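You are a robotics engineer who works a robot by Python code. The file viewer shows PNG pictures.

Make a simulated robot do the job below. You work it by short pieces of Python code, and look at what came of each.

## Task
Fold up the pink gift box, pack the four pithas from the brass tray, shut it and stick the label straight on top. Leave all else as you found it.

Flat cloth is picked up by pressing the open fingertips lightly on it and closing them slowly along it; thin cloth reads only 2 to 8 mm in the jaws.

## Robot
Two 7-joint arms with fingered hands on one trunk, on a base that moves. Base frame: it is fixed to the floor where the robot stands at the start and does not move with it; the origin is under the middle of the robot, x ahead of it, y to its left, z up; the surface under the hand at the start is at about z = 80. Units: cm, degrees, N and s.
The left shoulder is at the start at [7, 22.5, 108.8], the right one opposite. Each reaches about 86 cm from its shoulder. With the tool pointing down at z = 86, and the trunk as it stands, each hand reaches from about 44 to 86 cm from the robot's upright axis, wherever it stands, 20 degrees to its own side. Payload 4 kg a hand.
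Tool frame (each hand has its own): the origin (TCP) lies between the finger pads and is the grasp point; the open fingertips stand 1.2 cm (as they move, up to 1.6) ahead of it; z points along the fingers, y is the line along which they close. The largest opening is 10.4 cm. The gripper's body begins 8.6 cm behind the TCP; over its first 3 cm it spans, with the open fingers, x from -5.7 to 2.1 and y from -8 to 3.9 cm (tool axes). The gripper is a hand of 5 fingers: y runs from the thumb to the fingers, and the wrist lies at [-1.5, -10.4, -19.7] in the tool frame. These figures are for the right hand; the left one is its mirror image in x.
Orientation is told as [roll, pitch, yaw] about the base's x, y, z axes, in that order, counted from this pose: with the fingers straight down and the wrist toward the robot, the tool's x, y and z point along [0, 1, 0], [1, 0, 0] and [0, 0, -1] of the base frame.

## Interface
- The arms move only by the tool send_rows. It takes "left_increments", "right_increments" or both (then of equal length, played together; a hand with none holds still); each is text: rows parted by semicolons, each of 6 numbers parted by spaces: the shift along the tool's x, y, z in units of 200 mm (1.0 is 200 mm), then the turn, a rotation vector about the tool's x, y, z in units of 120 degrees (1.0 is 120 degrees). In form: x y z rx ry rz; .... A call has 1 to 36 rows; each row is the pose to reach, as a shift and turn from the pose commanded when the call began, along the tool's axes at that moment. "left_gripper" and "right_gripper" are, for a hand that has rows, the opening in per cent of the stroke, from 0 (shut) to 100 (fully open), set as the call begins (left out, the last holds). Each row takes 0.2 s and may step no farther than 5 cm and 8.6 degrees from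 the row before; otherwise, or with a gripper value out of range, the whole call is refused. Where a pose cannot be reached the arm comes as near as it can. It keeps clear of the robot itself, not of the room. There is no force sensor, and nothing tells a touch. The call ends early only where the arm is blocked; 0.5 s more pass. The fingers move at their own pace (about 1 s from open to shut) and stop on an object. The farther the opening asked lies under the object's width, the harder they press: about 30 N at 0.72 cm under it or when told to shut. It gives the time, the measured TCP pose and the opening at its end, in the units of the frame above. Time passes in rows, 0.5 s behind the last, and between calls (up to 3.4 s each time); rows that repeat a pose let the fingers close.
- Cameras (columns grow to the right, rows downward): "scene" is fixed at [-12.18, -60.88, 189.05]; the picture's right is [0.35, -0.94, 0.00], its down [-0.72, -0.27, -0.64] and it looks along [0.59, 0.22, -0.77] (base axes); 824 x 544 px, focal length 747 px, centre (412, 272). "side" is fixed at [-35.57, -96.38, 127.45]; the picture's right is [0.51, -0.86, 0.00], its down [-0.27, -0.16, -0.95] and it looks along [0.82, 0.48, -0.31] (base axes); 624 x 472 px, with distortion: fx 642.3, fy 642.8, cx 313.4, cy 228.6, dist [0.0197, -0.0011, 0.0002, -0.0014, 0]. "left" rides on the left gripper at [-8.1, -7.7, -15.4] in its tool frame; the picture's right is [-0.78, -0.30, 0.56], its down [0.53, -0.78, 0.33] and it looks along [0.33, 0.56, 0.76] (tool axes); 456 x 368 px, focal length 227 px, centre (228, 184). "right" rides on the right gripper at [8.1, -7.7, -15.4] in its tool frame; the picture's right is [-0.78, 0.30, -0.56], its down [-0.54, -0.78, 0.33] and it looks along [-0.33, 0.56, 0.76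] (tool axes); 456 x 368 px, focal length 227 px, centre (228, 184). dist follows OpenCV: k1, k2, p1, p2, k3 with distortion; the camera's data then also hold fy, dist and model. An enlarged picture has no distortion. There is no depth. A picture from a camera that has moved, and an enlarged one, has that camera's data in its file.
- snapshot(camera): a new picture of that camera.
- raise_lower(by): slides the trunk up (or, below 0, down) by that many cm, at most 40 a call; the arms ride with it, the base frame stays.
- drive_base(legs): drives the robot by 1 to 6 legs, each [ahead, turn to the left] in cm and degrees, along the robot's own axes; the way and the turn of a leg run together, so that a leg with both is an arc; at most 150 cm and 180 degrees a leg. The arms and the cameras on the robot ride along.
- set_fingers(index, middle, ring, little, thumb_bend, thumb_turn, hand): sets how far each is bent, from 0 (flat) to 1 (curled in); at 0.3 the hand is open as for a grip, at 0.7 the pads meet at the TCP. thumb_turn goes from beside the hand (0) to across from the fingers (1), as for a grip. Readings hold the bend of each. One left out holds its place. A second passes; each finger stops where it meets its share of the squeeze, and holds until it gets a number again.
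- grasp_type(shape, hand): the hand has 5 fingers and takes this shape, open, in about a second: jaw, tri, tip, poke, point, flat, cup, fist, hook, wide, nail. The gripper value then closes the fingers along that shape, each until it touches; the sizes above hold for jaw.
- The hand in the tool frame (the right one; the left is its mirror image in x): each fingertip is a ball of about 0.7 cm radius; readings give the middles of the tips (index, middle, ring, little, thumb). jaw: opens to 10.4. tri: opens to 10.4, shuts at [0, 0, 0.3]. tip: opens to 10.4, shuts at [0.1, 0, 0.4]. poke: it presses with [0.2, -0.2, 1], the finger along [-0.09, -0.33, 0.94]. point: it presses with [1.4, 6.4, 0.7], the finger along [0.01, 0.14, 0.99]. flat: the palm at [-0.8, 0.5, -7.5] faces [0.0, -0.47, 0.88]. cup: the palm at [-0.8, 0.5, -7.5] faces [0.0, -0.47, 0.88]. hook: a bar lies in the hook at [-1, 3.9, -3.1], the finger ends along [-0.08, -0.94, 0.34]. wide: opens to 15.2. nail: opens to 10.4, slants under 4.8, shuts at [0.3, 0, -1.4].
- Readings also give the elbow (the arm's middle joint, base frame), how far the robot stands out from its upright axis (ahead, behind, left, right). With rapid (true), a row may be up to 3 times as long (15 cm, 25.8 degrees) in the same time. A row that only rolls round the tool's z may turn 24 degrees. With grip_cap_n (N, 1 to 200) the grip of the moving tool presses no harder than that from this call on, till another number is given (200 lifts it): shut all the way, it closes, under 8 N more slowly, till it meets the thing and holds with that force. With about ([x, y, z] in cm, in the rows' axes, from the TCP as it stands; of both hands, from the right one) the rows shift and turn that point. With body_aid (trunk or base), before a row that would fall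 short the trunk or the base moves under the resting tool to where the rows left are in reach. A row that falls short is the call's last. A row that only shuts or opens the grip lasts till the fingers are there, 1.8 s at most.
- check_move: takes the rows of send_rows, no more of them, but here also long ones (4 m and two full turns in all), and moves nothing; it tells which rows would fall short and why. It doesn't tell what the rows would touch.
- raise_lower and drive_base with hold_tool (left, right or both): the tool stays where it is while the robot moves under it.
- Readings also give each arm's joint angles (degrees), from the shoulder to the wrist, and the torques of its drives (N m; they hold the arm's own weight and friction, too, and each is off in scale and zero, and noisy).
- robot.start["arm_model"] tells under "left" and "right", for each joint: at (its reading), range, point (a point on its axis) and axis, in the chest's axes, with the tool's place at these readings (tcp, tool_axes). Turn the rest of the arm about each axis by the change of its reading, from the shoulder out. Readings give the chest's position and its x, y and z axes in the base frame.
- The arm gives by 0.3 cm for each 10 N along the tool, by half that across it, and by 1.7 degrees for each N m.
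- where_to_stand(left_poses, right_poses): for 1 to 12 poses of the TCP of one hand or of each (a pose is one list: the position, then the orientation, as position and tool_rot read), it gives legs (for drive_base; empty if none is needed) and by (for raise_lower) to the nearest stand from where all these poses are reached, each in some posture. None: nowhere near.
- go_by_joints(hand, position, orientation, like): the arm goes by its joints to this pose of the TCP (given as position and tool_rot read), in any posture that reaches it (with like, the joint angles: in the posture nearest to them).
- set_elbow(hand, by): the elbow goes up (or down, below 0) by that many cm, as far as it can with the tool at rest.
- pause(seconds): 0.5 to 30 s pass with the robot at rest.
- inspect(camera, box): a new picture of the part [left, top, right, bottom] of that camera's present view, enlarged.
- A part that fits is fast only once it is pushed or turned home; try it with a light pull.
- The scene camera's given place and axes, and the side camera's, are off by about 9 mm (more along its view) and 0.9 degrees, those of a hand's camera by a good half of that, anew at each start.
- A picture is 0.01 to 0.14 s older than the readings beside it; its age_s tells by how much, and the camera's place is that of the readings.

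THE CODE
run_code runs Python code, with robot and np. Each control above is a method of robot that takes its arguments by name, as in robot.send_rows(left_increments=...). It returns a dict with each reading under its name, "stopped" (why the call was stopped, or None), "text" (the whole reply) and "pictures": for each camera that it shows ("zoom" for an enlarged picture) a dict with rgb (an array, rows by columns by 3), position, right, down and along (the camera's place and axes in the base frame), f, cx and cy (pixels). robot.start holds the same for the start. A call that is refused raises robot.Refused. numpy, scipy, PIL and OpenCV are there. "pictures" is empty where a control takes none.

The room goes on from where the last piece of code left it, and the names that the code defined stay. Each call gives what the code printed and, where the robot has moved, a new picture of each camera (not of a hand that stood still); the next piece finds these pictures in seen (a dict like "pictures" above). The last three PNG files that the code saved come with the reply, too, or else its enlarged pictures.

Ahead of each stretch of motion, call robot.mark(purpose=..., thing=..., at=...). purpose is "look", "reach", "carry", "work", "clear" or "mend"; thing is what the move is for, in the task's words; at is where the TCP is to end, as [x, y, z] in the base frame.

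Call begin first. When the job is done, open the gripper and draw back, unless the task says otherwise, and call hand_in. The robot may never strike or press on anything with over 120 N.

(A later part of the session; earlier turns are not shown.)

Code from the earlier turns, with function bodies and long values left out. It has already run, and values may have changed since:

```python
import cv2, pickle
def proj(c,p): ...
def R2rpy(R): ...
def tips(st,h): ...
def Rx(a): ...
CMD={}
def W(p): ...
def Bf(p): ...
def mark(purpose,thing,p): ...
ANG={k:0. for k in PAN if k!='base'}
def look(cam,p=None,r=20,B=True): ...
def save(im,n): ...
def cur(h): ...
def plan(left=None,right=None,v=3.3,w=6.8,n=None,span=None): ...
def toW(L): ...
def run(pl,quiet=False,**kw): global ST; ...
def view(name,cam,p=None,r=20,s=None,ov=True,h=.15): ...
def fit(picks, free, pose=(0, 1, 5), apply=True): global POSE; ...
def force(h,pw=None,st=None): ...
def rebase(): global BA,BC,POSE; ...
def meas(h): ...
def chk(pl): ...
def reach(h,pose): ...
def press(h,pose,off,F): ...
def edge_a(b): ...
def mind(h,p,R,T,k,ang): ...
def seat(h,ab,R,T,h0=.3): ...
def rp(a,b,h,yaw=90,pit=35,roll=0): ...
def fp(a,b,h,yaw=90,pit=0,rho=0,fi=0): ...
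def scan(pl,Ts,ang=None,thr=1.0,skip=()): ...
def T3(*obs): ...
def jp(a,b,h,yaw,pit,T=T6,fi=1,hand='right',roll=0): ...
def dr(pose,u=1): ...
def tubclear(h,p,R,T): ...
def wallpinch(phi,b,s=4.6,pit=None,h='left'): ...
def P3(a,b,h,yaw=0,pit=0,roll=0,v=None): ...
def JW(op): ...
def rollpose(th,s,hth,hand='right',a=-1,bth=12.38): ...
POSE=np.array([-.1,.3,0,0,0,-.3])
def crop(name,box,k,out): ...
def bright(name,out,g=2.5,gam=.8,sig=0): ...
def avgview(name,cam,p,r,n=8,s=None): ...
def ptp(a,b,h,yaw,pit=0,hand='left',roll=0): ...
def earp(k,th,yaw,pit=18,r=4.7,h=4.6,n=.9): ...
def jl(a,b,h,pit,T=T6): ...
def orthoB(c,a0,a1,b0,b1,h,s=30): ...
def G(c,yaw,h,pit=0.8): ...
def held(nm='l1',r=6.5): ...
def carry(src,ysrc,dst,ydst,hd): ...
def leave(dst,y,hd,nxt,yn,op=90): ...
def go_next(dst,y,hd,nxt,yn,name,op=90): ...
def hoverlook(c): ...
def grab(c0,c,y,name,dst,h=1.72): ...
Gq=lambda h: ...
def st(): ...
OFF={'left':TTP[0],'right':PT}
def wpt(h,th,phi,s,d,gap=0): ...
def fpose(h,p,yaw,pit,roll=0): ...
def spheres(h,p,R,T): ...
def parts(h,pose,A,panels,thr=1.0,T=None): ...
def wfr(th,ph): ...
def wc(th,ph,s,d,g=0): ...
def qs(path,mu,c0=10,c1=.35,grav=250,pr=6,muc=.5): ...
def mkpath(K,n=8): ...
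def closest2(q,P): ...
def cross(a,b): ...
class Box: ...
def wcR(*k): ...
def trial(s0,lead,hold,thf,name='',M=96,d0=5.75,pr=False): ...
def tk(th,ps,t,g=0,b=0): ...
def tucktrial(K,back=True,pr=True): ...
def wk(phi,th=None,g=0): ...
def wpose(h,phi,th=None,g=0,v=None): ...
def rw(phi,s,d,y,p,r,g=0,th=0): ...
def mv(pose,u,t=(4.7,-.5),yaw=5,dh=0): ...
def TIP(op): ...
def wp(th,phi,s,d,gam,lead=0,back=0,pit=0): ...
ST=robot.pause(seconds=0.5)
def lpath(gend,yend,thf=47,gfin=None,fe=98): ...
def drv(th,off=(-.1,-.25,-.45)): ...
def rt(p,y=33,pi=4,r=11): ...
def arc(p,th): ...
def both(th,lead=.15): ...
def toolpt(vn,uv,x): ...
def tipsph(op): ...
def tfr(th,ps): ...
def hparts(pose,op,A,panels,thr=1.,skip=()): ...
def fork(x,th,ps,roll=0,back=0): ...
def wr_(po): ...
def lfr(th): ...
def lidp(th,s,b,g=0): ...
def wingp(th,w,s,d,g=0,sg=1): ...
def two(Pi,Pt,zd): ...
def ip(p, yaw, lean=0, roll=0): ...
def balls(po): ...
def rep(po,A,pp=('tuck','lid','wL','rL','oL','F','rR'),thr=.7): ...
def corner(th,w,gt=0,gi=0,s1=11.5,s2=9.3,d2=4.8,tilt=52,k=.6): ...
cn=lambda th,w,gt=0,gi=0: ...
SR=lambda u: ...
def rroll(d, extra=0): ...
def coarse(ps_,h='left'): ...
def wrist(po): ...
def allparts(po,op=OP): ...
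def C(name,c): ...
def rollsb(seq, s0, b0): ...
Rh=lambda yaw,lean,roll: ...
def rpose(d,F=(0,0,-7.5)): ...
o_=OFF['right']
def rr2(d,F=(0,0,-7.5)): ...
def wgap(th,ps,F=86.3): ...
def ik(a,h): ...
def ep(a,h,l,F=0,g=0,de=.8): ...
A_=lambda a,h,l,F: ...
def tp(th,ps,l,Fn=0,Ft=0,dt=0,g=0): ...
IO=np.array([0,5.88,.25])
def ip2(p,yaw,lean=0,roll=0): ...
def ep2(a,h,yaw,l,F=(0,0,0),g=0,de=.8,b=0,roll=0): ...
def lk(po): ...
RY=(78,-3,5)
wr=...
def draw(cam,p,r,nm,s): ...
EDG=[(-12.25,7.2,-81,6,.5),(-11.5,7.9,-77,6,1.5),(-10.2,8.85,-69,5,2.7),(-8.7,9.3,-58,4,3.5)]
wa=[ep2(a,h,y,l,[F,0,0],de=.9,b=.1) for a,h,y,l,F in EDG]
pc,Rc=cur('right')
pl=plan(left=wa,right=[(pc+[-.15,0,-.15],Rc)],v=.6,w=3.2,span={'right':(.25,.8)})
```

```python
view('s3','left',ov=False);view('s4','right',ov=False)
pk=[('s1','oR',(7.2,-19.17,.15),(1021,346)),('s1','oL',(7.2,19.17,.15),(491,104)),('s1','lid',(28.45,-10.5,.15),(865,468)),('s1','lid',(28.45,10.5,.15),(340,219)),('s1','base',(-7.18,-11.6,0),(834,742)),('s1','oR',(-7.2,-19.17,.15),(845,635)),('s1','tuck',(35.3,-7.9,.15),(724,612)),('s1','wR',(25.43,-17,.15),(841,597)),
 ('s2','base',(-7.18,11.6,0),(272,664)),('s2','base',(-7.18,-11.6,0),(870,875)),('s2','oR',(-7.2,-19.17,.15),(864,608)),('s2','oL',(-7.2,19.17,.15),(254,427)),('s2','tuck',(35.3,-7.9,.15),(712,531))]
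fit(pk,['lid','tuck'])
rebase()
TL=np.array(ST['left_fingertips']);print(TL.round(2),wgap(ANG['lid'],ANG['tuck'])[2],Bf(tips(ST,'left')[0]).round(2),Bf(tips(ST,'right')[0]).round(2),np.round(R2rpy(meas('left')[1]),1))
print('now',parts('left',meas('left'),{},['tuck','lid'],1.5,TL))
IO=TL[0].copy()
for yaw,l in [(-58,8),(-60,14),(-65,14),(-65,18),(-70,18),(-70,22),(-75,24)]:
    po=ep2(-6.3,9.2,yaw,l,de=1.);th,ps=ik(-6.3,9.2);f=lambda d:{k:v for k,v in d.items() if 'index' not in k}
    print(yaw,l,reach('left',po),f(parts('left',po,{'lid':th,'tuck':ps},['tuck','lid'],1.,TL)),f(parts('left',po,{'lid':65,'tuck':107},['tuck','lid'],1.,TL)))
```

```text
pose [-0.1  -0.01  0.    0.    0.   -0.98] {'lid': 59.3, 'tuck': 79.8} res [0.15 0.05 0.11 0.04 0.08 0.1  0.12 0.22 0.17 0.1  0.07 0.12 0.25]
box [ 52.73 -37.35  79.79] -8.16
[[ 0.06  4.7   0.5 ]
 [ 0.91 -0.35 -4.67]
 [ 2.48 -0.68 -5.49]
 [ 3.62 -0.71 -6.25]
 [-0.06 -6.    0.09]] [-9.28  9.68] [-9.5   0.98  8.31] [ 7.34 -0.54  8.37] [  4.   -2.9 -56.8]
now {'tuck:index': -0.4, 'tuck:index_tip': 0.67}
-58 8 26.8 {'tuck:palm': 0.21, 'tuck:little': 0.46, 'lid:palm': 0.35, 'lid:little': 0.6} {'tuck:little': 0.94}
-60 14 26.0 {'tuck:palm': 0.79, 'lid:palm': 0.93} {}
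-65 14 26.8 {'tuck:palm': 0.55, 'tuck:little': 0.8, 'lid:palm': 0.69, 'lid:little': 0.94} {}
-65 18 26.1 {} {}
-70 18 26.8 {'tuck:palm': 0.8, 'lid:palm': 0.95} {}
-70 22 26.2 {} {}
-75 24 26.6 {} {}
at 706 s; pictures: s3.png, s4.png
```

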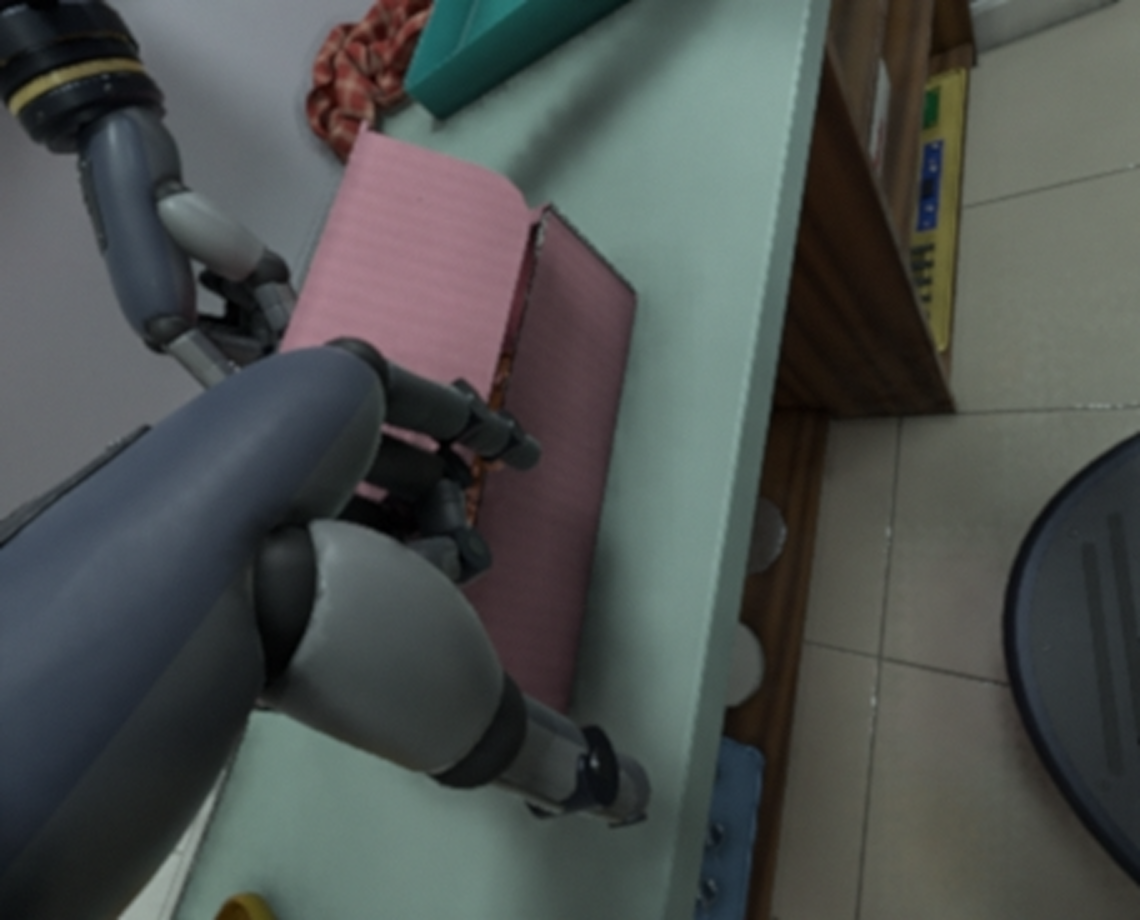

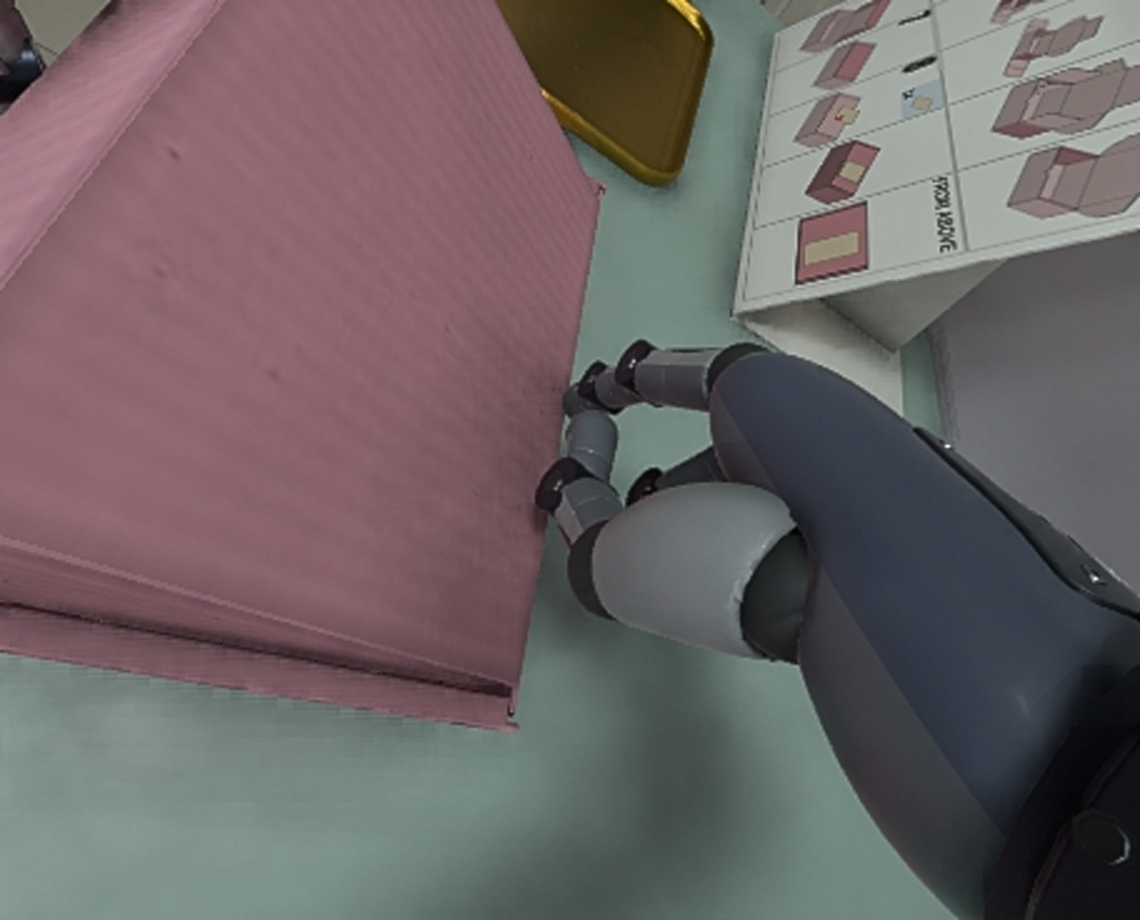

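```python
view('s1','scene',[-8.5,-1,9],6)
view('s2','side',[-8.5,-1,9],6)
view('s3','left',[-9,-1,9],7)
```

```text
at 712 s; pictures: s1.png, s2.png, s3.png
```

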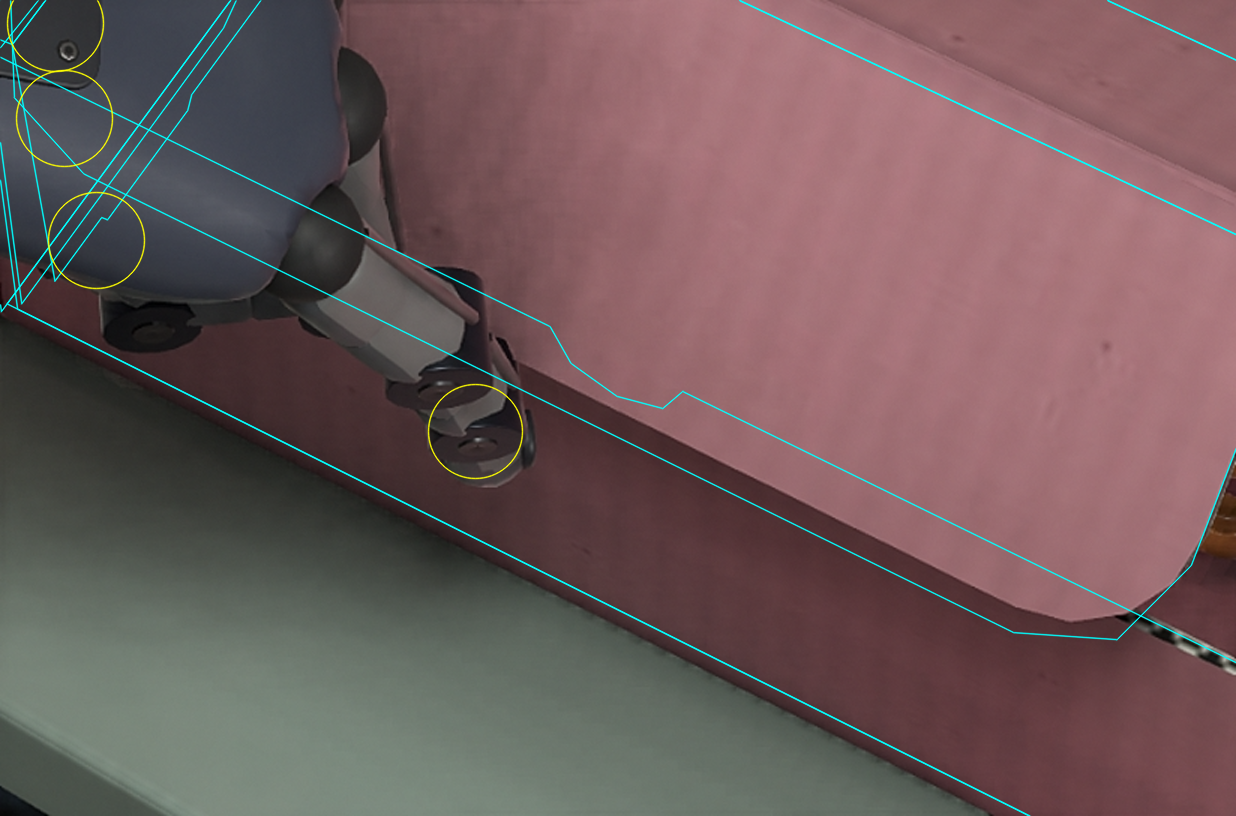

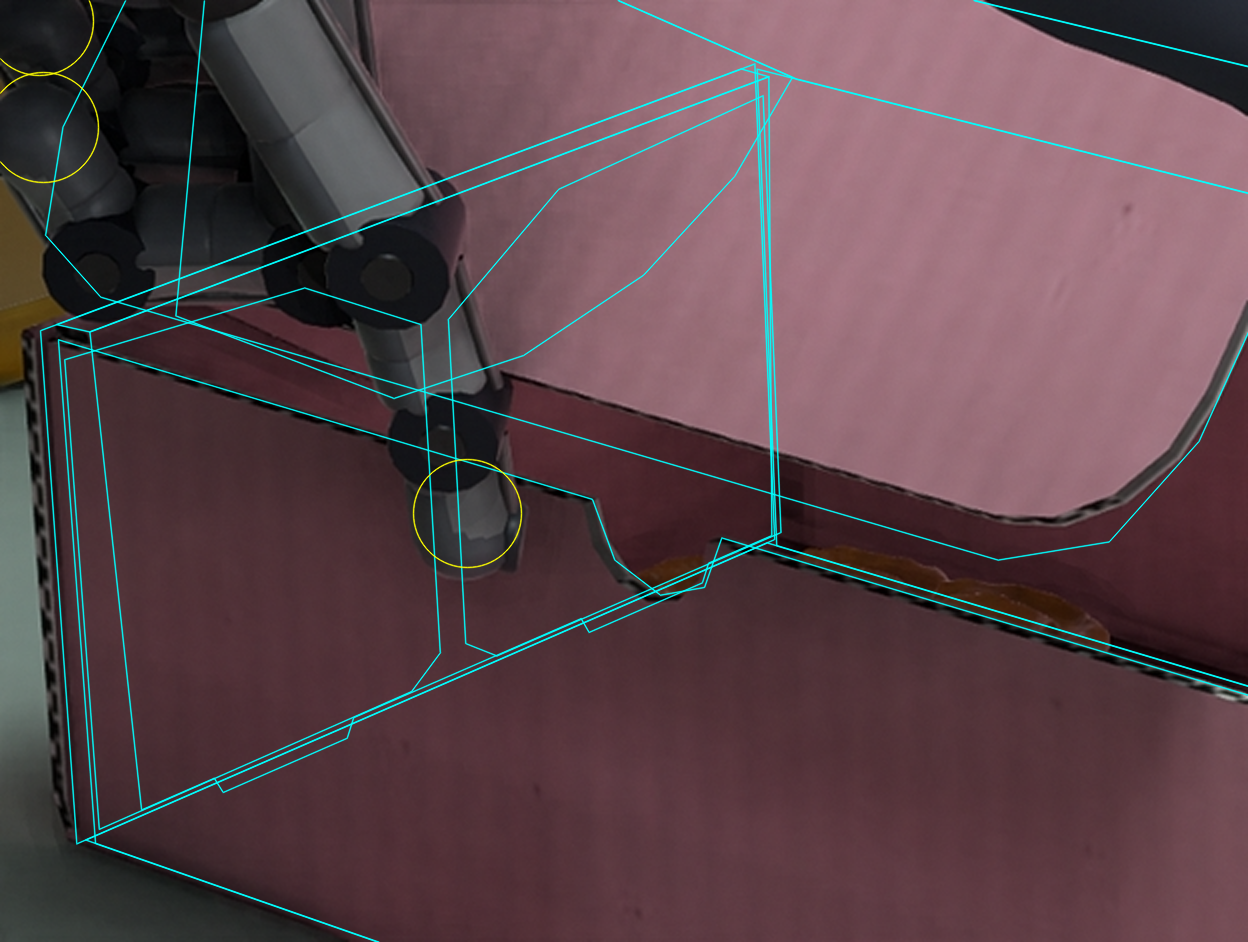

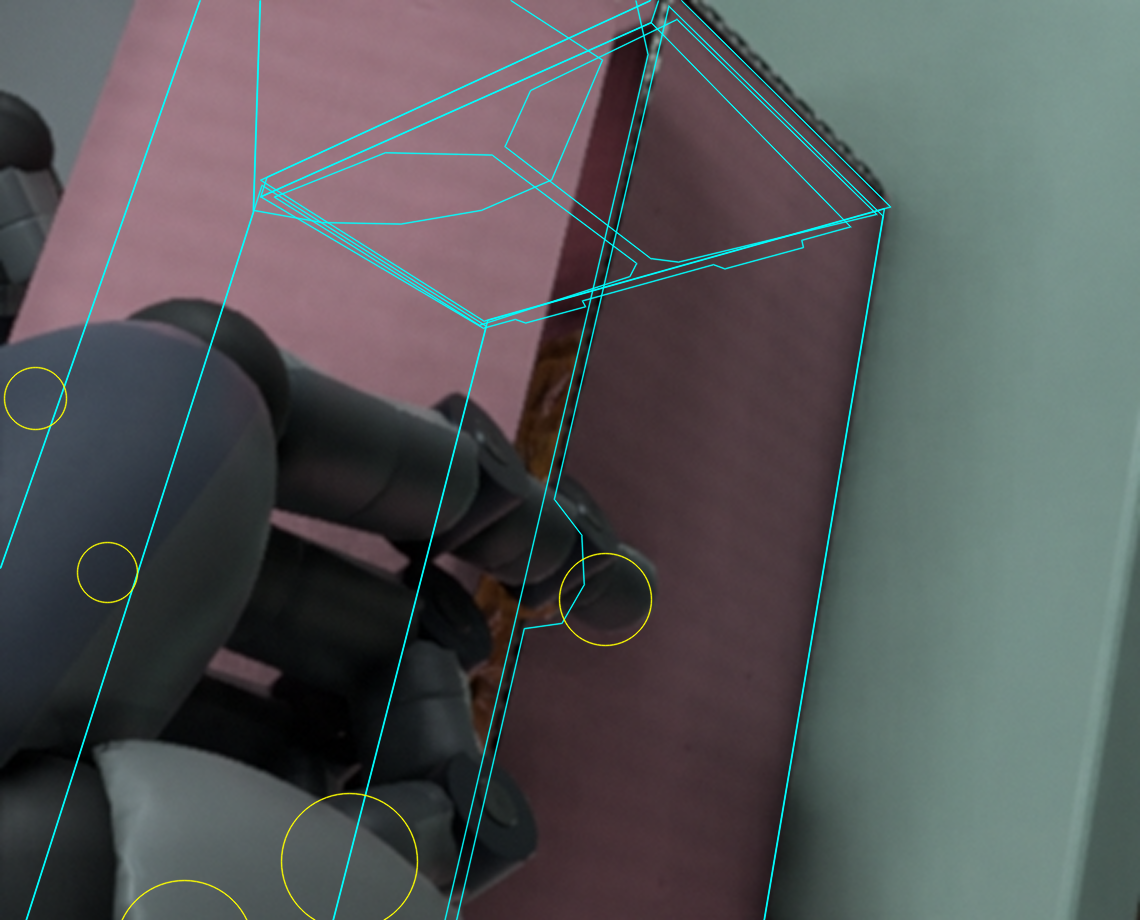

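```python
def bp(p,yaw,l,F=3.3): return press('left',ip2(p,yaw,l),IO,[F,0,0])
print((cur('left')[0]+cur('left')[1]@IO).round(2))
wa=[bp([-8.3,.8,8.3],-60,7),bp([-7.05,.5,8.3],-63,10)]
pl=plan(left=wa,v=.6,w=3)
for po in pl['left']: print((po[0]+po[1]@IO).round(2),reach('left',po))
if chk(pl):
    mark('work','tuck flap of the gift box lid',wa[-1][0])
    run(pl)
    print(force('right'),force('left'),np.round(ST['left_fingertips'][0],2))
    ANG['lid'],ANG['tuck']=ik(-6.4,10.2)
    view('s1','scene',[-3,0,9],15)
    view('s2','side',[-5,-2,9],13)
    view('s3','left')
```

```text
[-9.45  1.04  8.11]
[-9.2   1.02  8.17] 24.9
[-8.74  0.97  8.28] 25.2
[-8.29  0.91  8.35] 25.6
[-7.84  0.84  8.39] 25.9
[-7.39  0.75  8.41] 26.3
[-6.95  0.63  8.4 ] 26.6
[-6.71  0.56  8.38] 26.8
7 rows: ok
t 716.3 stopped None
left B [-9.06  4.78  8.66] rpy [ 10.   -5.4 -62.8] err [-0.07  0.07  0.19] [-0.3 -0.7  0.1] open 9.43 tip [0.32, 0.93, 0.95, 0.96, 0.34, 0.97]
   tips [[-6.53, -0.03, 8.81], [-9.35, 5.52, 13.37], [-8.29, 6.55, 14.41], [-7.47, 7.11, 15.35], [-11.71, 10.03, 8.01]]
   q [10.9, 21.2, -30.4, 138.6, -146.2, 89.1, 164.6] tau [6.75, 0.45, 2.35, 3.42, -0.46, -1.43, -0.1]
right B [ 7.5  -7.05  8.62] rpy [ 4.6  3.4 78. ] err [ 0.02 -0.03  0.45] [ 0.6 -0.2 -1. ] open 9.6 point [0.29, 1.0, 1.0, 1.0, 0.98, 0.87]
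   tips [[7.55, -0.62, 8.34], [8.77, -7.65, 14.33], [10.27, -8.34, 14.79], [11.5, -8.51, 15.04], [6.63, -3.53, 11.31]]
   q [48.9, 25.6, -43.4, 90.0, 72.2, -84.3, -29.7] tau [11.54, 2.04, 2.42, 2.54, 0.88, -0.77, -0.36]
(array([-5.3, -1.8, -4.3]), array([ 0.4 , -0.21, -0.02, -0.27,  0.21, -0.03, -0.4 ])) (array([ 3.8, -1.8, -1.3]), array([-0.42, -0.61, -0.12,  0.13, -0.02,  0.01, -0.03])) [-0.01  5.42  0.37]
at 721 s; pictures: scene, right, left, side, s1.png, s2.png, s3.png
```

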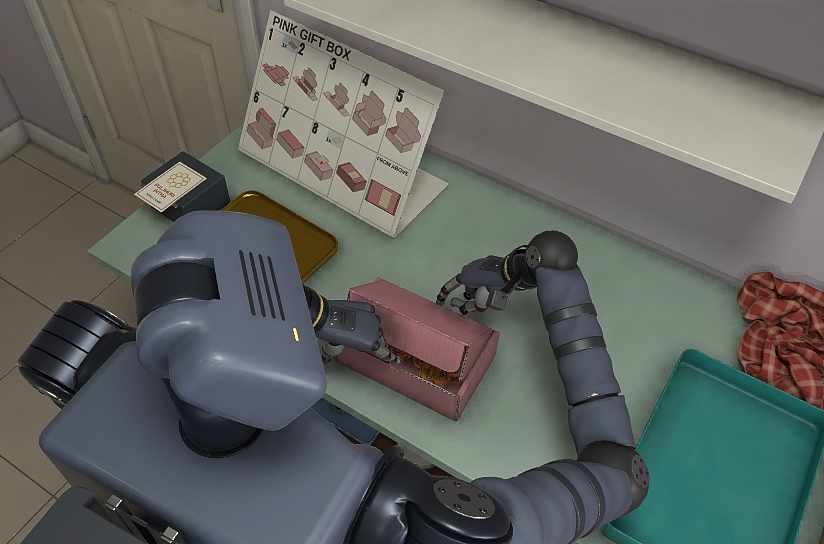

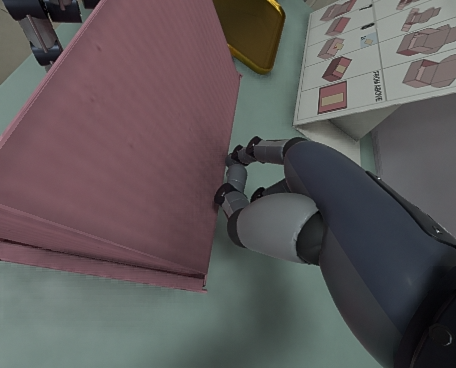

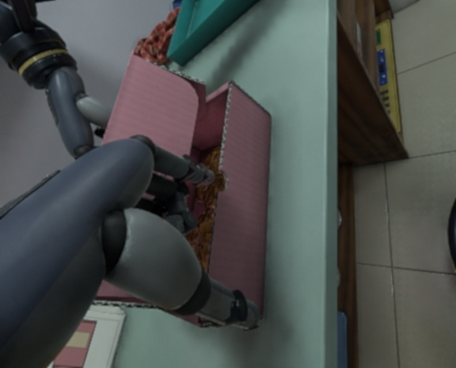

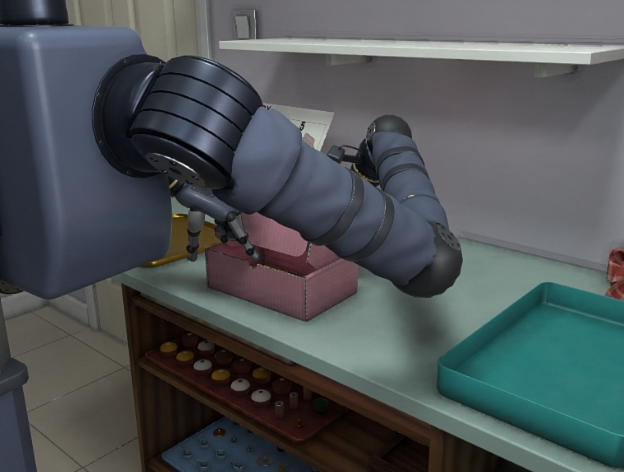

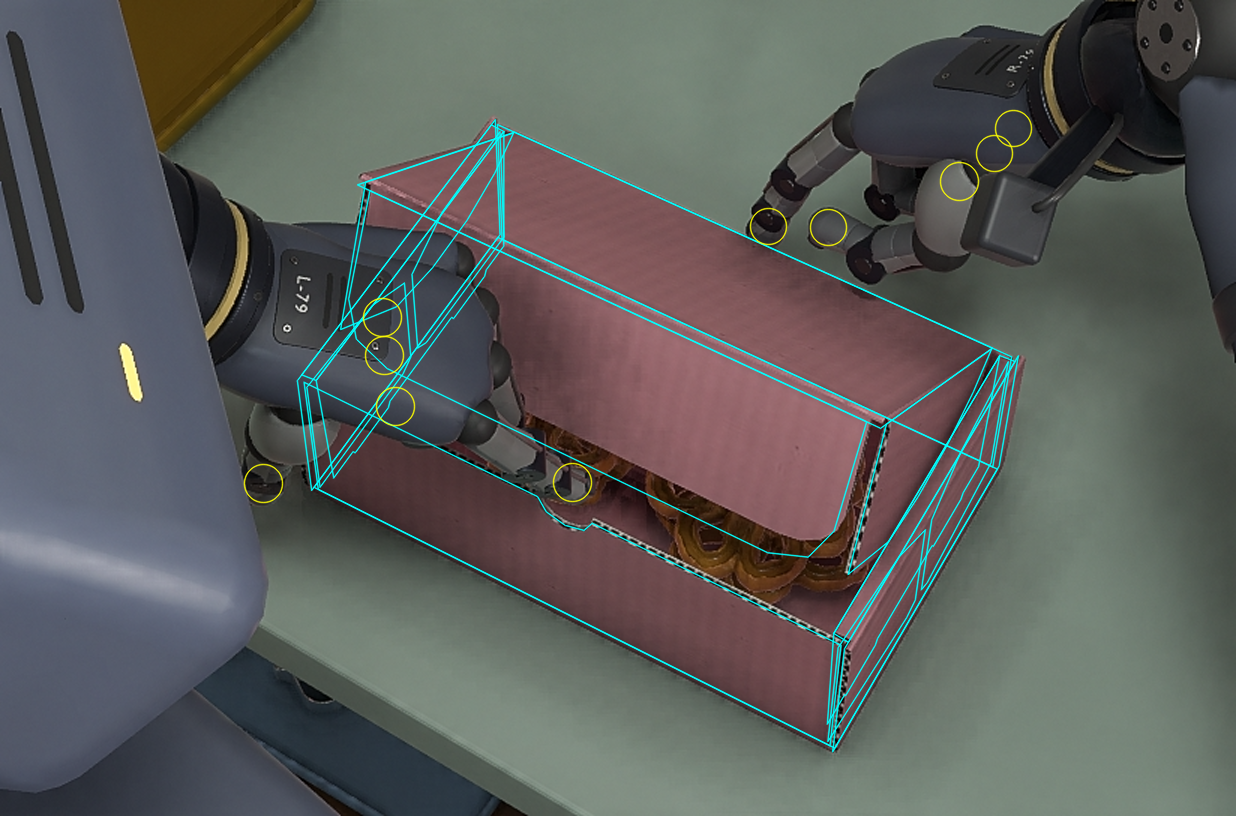

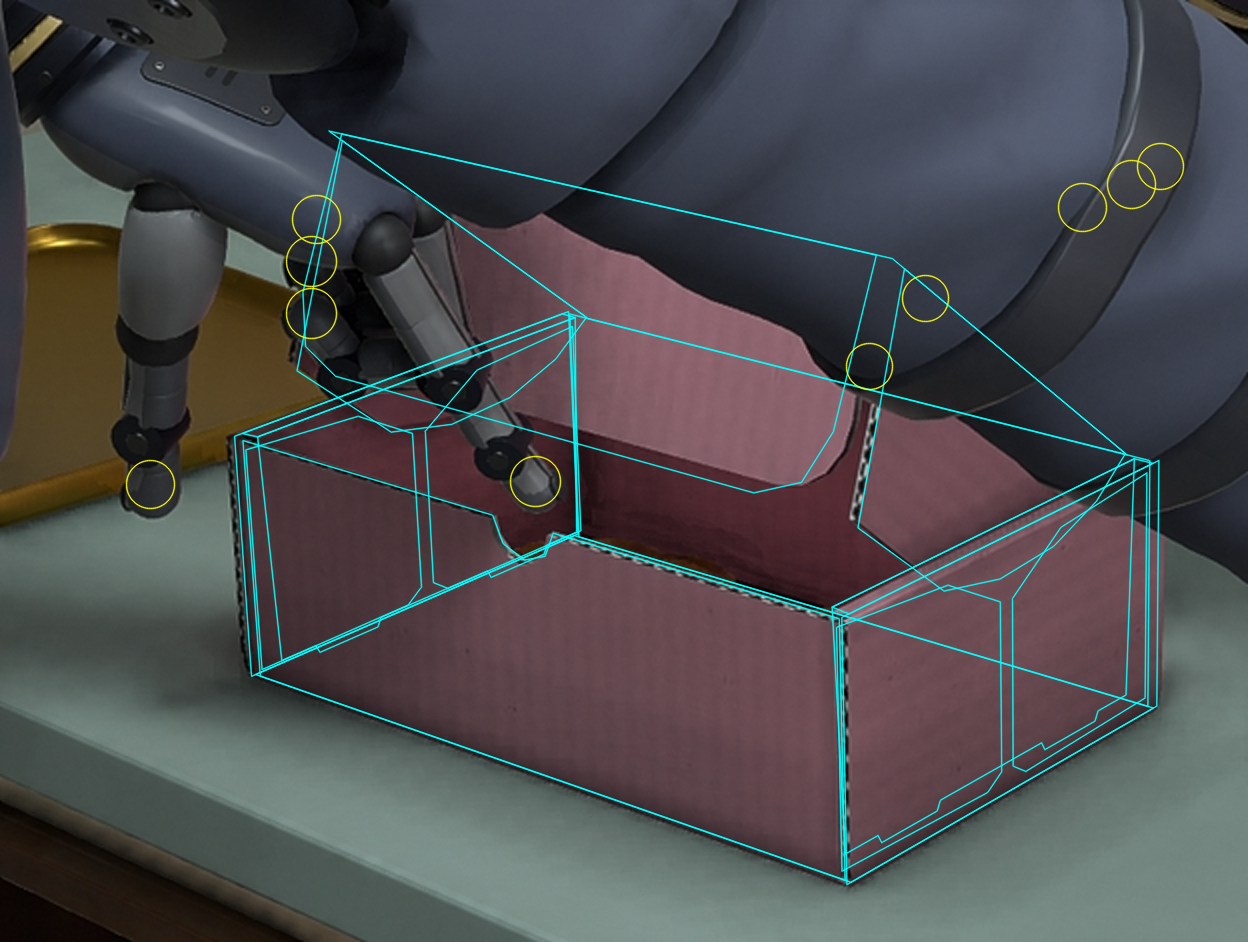

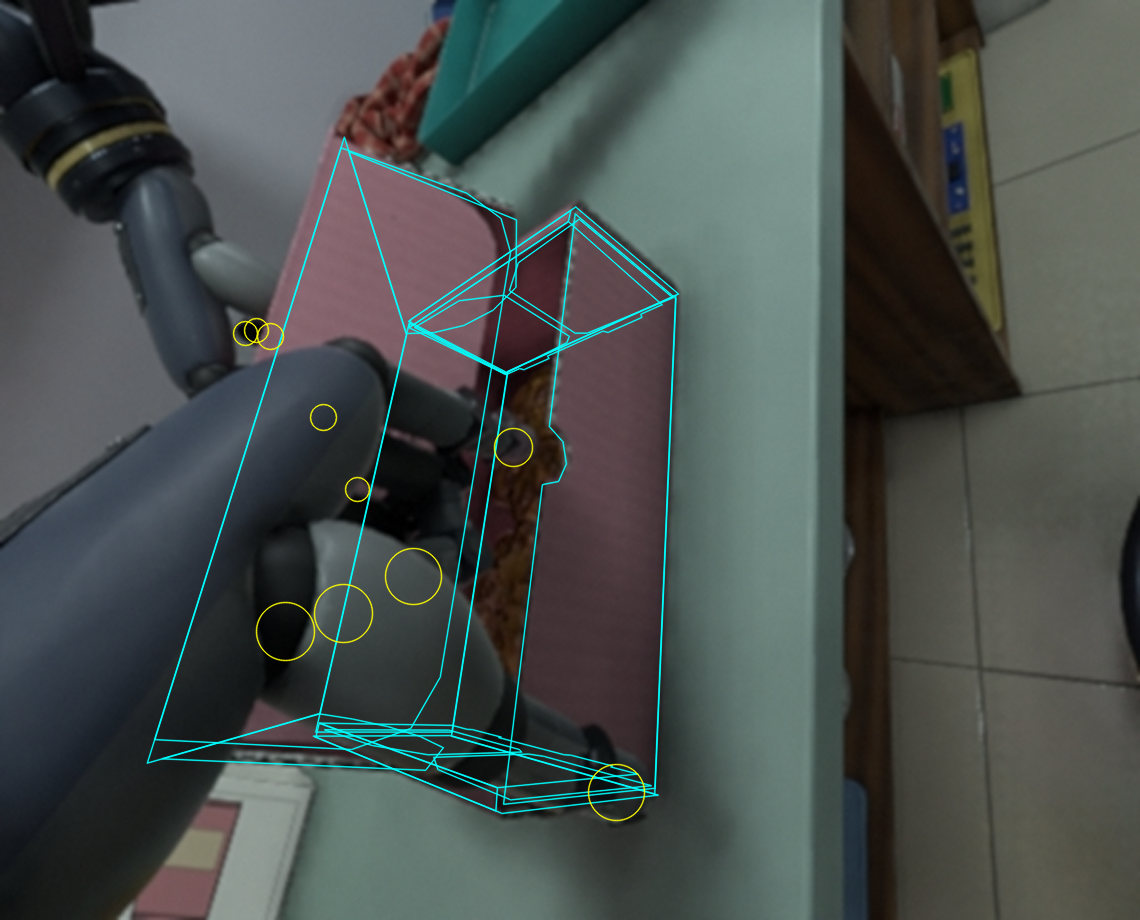

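```python
def rl(th,s,Fn,b=-.5):
    o,S,N=lfr(th);return press('right',rt(lidp(th,s,b,-.08)+[.1,0,0],*RY),OFF['right'],-Fn*N+[-.5,0,0])
wr1=[rl(50,1.2,4),rl(50.3,4,3.5),rl(51,7.5,3),rl(52.5,10.2,3)]
wr2=[rl(57,10.5,4),rl(62,10.5,4),rl(68,10.5,3.5)]
pa=plan(right=wr1,v=1.5)
pc,Rc=cur('left')
sv=CMD['right'];CMD['right']=toW([wr1[-1]])[0];pb=plan(right=wr2,left=[(pc+[-.75,0,-.1],Rc)],v=.45,span={'left':(.25,1)});CMD['right']=sv
pl={'right':pa['right']+pb['right'],'left':[cur('left')]*len(pa['right'])+pb['left']}
for po,pq in zip(pl['right'],pl['left']): print((po[0]+po[1]@o_).round(2),(pq[0]-pc).round(2))
if chk(pl):
    mark('work','lid of the gift box',wr2[-1][0])
    run(pl)
    print(force('right'),force('left'),np.round(ST['left_fingertips'][0],2))
    ANG['lid'],ANG['tuck']=68,103
    view('s1','scene',[-3,0,9],15)
    view('s2','side',[-5,-2,9],13)
    view('s3','left')
```

```text
[ 6.76 -0.64  8.49] [0. 0. 0.]
[ 5.71 -0.67  9.51] [0. 0. 0.]
[ 4.58 -0.65 10.46] [0. 0. 0.]
[ 3.45 -0.64 11.4 ] [0. 0. 0.]
[ 2.32 -0.63 12.33] [0. 0. 0.]
[ 1.15 -0.63 13.21] [0. 0. 0.]
[-0.08 -0.63 14.02] [0. 0. 0.]
[-0.76 -0.63 14.45] [0. 0. 0.]
[-0.98 -0.65 14.35] [0. 0. 0.]
[-1.34 -0.67 14.12] [0. 0. 0.]
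[-1.63 -0.68 13.84] [-0.11  0.   -0.01]
[-1.86 -0.69 13.5 ] [-0.25  0.   -0.03]
[-2.06 -0.69 13.13] [-0.39  0.   -0.05]
[-2.25 -0.69 12.77] [-0.53  0.   -0.07]
[-2.43 -0.68 12.41] [-0.67  0.   -0.09]
[-2.52 -0.67 12.2 ] [-0.75  0.   -0.1 ]
16 rows: ok
t 727.2 stopped None
left B [-9.94  4.88  7.81] rpy [  9.3  -3.5 -62.7] err [-0.21  0.18 -0.56] [1.1 0.8 0.1] open 8.83 tip [0.35, 0.93, 0.95, 0.96, 0.34, 0.97]
   tips [[-7.55, 0.18, 7.81], [-10.11, 5.52, 12.54], [-9.04, 6.64, 13.54], [-8.25, 7.3, 14.45], [-12.62, 10.15, 7.36]]
   q [10.1, 21.4, -31.3, 138.6, -147.0, 90.2, 164.9] tau [11.35, -3.05, 3.97, 8.67, -0.27, -3.71, 0.04]
right B [-2.33 -6.96 13.55] rpy [ 5.4  1.2 77.6] err [0.09 0.17 1.11] [ 2.4 -0.3 -0.8] open 0.0 point [0.26, 1.0, 1.0, 1.0, 0.98, 0.87]
   tips [[-2.35, -0.24, 13.65], [-1.03, -7.8, 19.23], [0.47, -8.51, 19.64], [1.7, -8.7, 19.89], [-3.15, -3.54, 16.39]]
   q [43.4, 32.8, -39.8, 115.3, 74.8, -87.6, -13.1] tau [5.33, 4.99, -1.31, 1.09, 0.23, -1.75, -0.53]
(array([ -5.2,  -2.9, -16.5]), array([ 0.42,  0.02, -0.22,  0.4 ,  0.14,  0.03, -0.38])) (array([ 4.8, -3.9, 14.7]), array([-0.57, -0.65, -0.43,  0.32, -0.07,  0.01, -0.  ])) [-0.08  5.27  0.32]
at 732 s; pictures: scene, right, left, side, s1.png, s2.png, s3.png
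```

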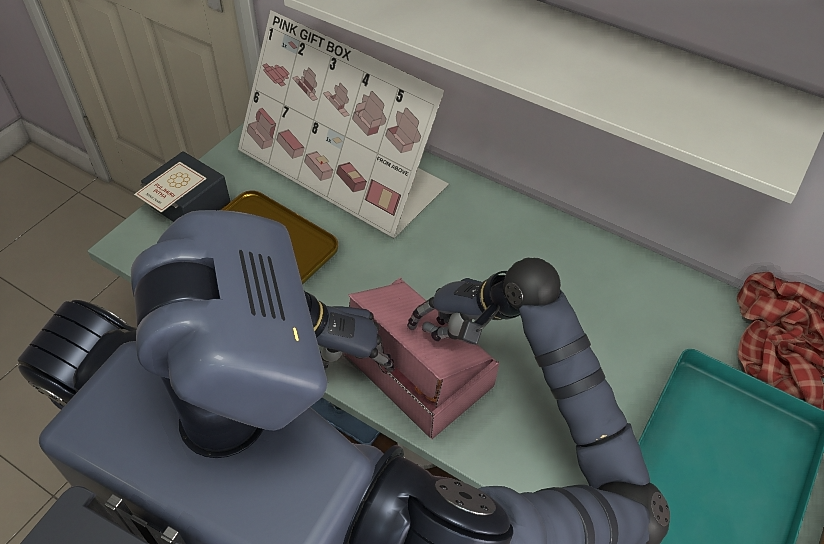

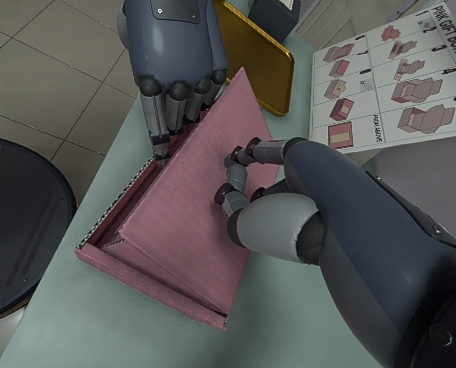

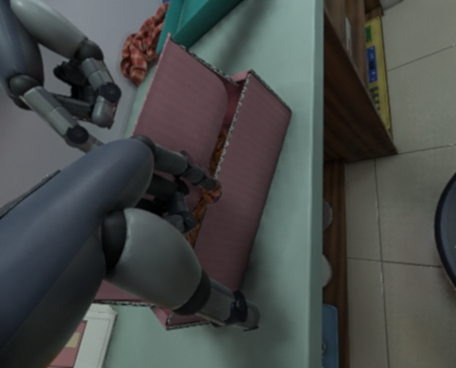

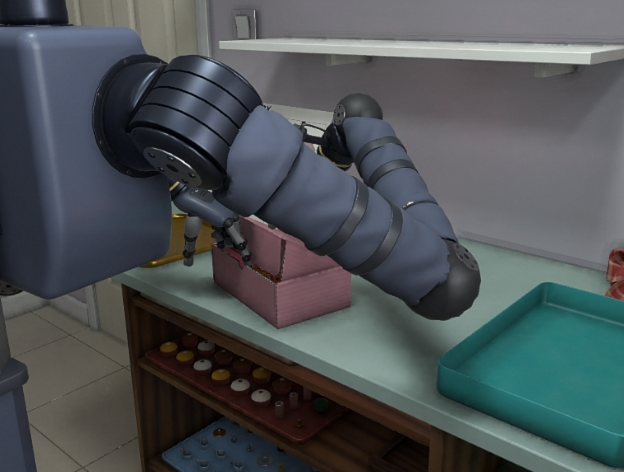

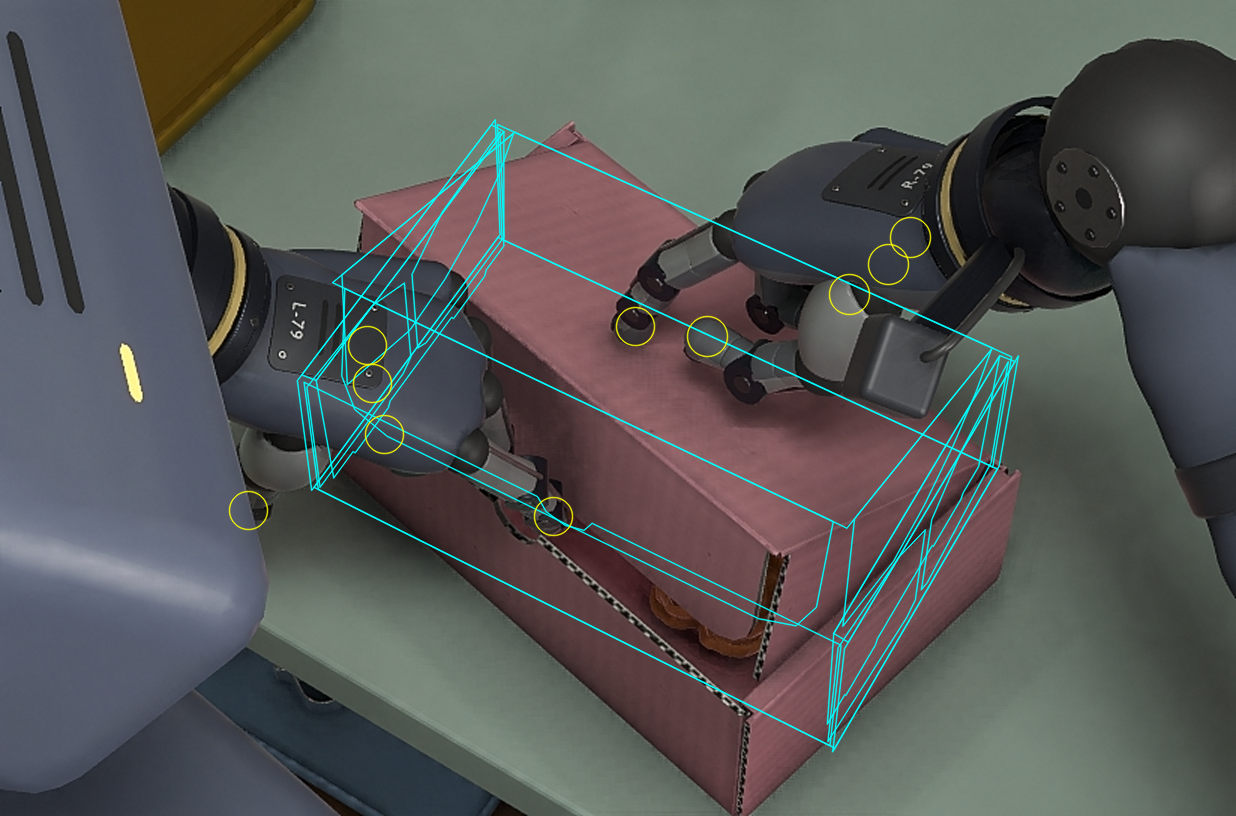

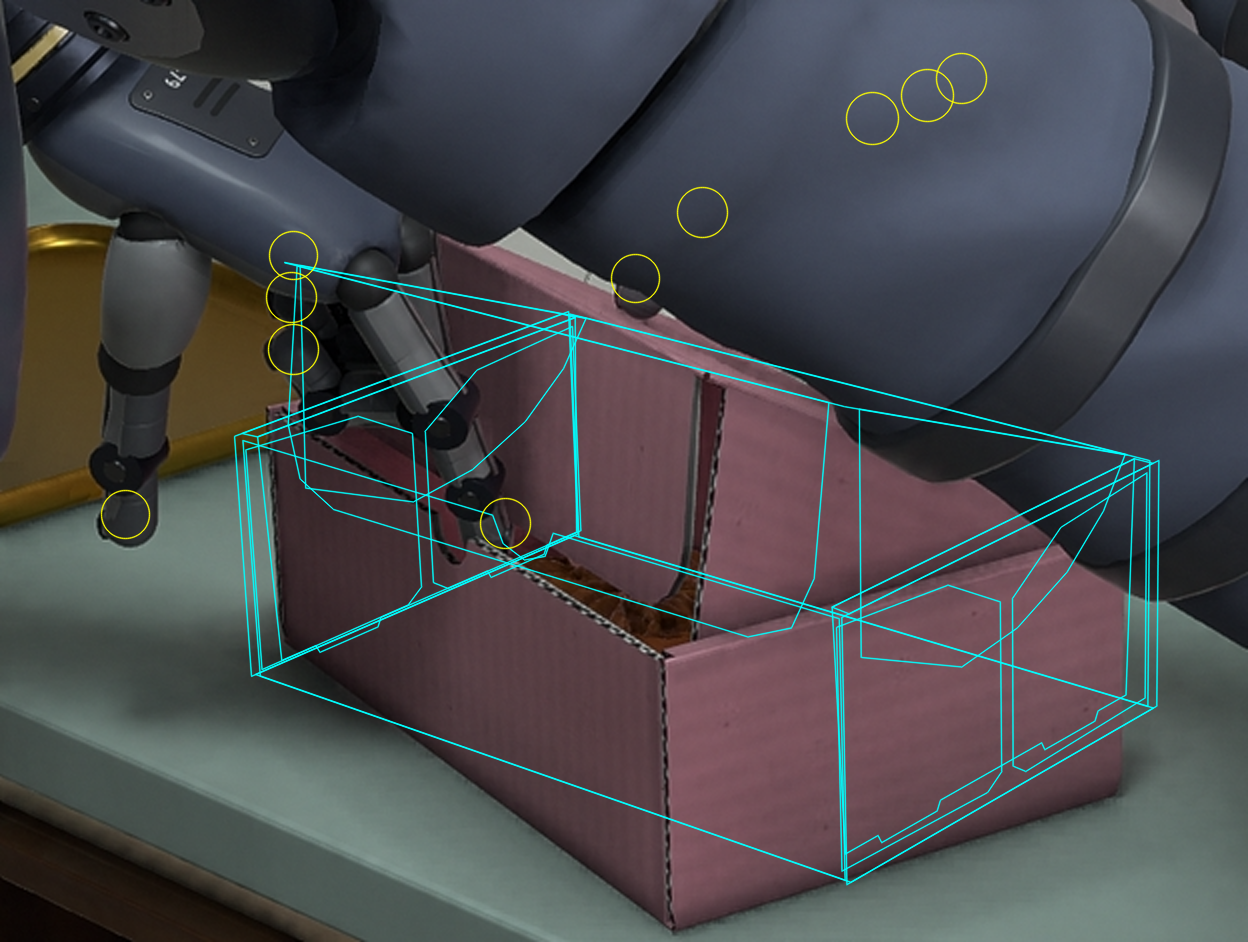

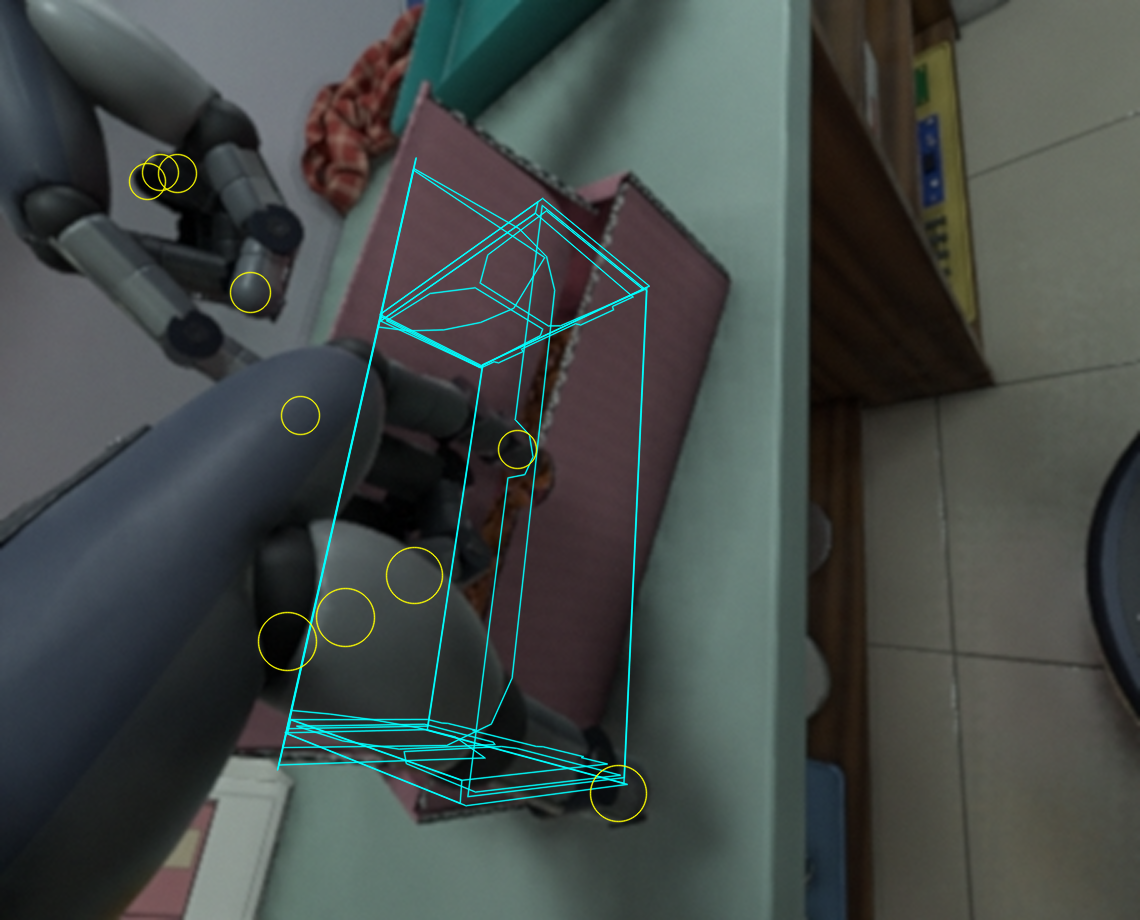

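```python
ANG.update(lid=59,tuck=112);POSE[:]=[-1,-2,0,0,0,-15]
pk=[('s1','oR',(7.2,-19.17,.15),(1018,471)),('s1','oL',(7.2,19.17,.15),(572,123)),('s1','lid',(28.45,-10.5,.15),(780,555)),('s1','lid',(28.45,10.5,.15),(357,204)),('s1','oR',(-7.2,-19.17,.15),(746,712)),('s1','tuck',(35.3,-7.9,.15),(706,632)),('s1','wR',(25.43,-17,.15),(759,676)),
 ('s2','base',(-7.18,11.6,0),(284,638)),('s2','base',(-7.18,-11.6,0),(672,932)),('s2','oR',(-7.2,-19.17,.15),(664,658)),('s2','oL',(-7.2,19.17,.15),(269,407)),('s2','tuck',(35.3,-7.9,.15),(632,601)),('s2','base',(7.18,-11.6,0),(1120,794)),('s2','lid',(28.45,-10.5,.15),(710,376))]
fit(pk,['lid','tuck'])
rebase()
TL=np.array(ST['left_fingertips']);print(wgap(ANG['lid'],ANG['tuck'])[2],Bf(tips(ST,'left')).round(2),Bf(tips(ST,'right')[0]).round(2),np.round(R2rpy(meas('left')[1]),1),np.round(R2rpy(meas('right')[1]),1))
print('now',parts('left',meas('left'),{},['tuck','lid','F'],1.5,TL))
view('s1','scene',[-6,-1,9],7)
view('s2','side',[-6,-1,9],7)
view('s3','right',[-6,-1,9],7)
```

```text
pose [ -1.28  -0.52   0.     0.     0.   -16.19] {'lid': 60.9, 'tuck': 110.0} res [0.15 0.36 0.34 0.06 0.28 0.59 0.14 0.32 0.48 0.4  0.1  0.25 0.22 0.34]
box [ 51.39 -37.68  79.79] -24.35
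[-6.07  7.75] [[ -6.22  -1.08   7.81]
 [-10.17   3.33  12.54]
 [ -9.46   4.71  13.54]
 [ -8.88   5.56  14.45]
 [-13.86   7.08   7.36]] [-1.11 -0.03 13.65] [  9.3  -3.5 -46.5] [ 5.4  1.2 93.8]
now {'tuck:index': -0.37, 'tuck:index_tip': -0.7, 'tuck:palm': 0.92, 'tuck:little': 1.06, 'lid:palm': 0.95, 'lid:little': 1.19, 'F:index': 0.78, 'F:index_tip': 0.14}
at 738 s; pictures: s1.png, s2.png, s3.png
```

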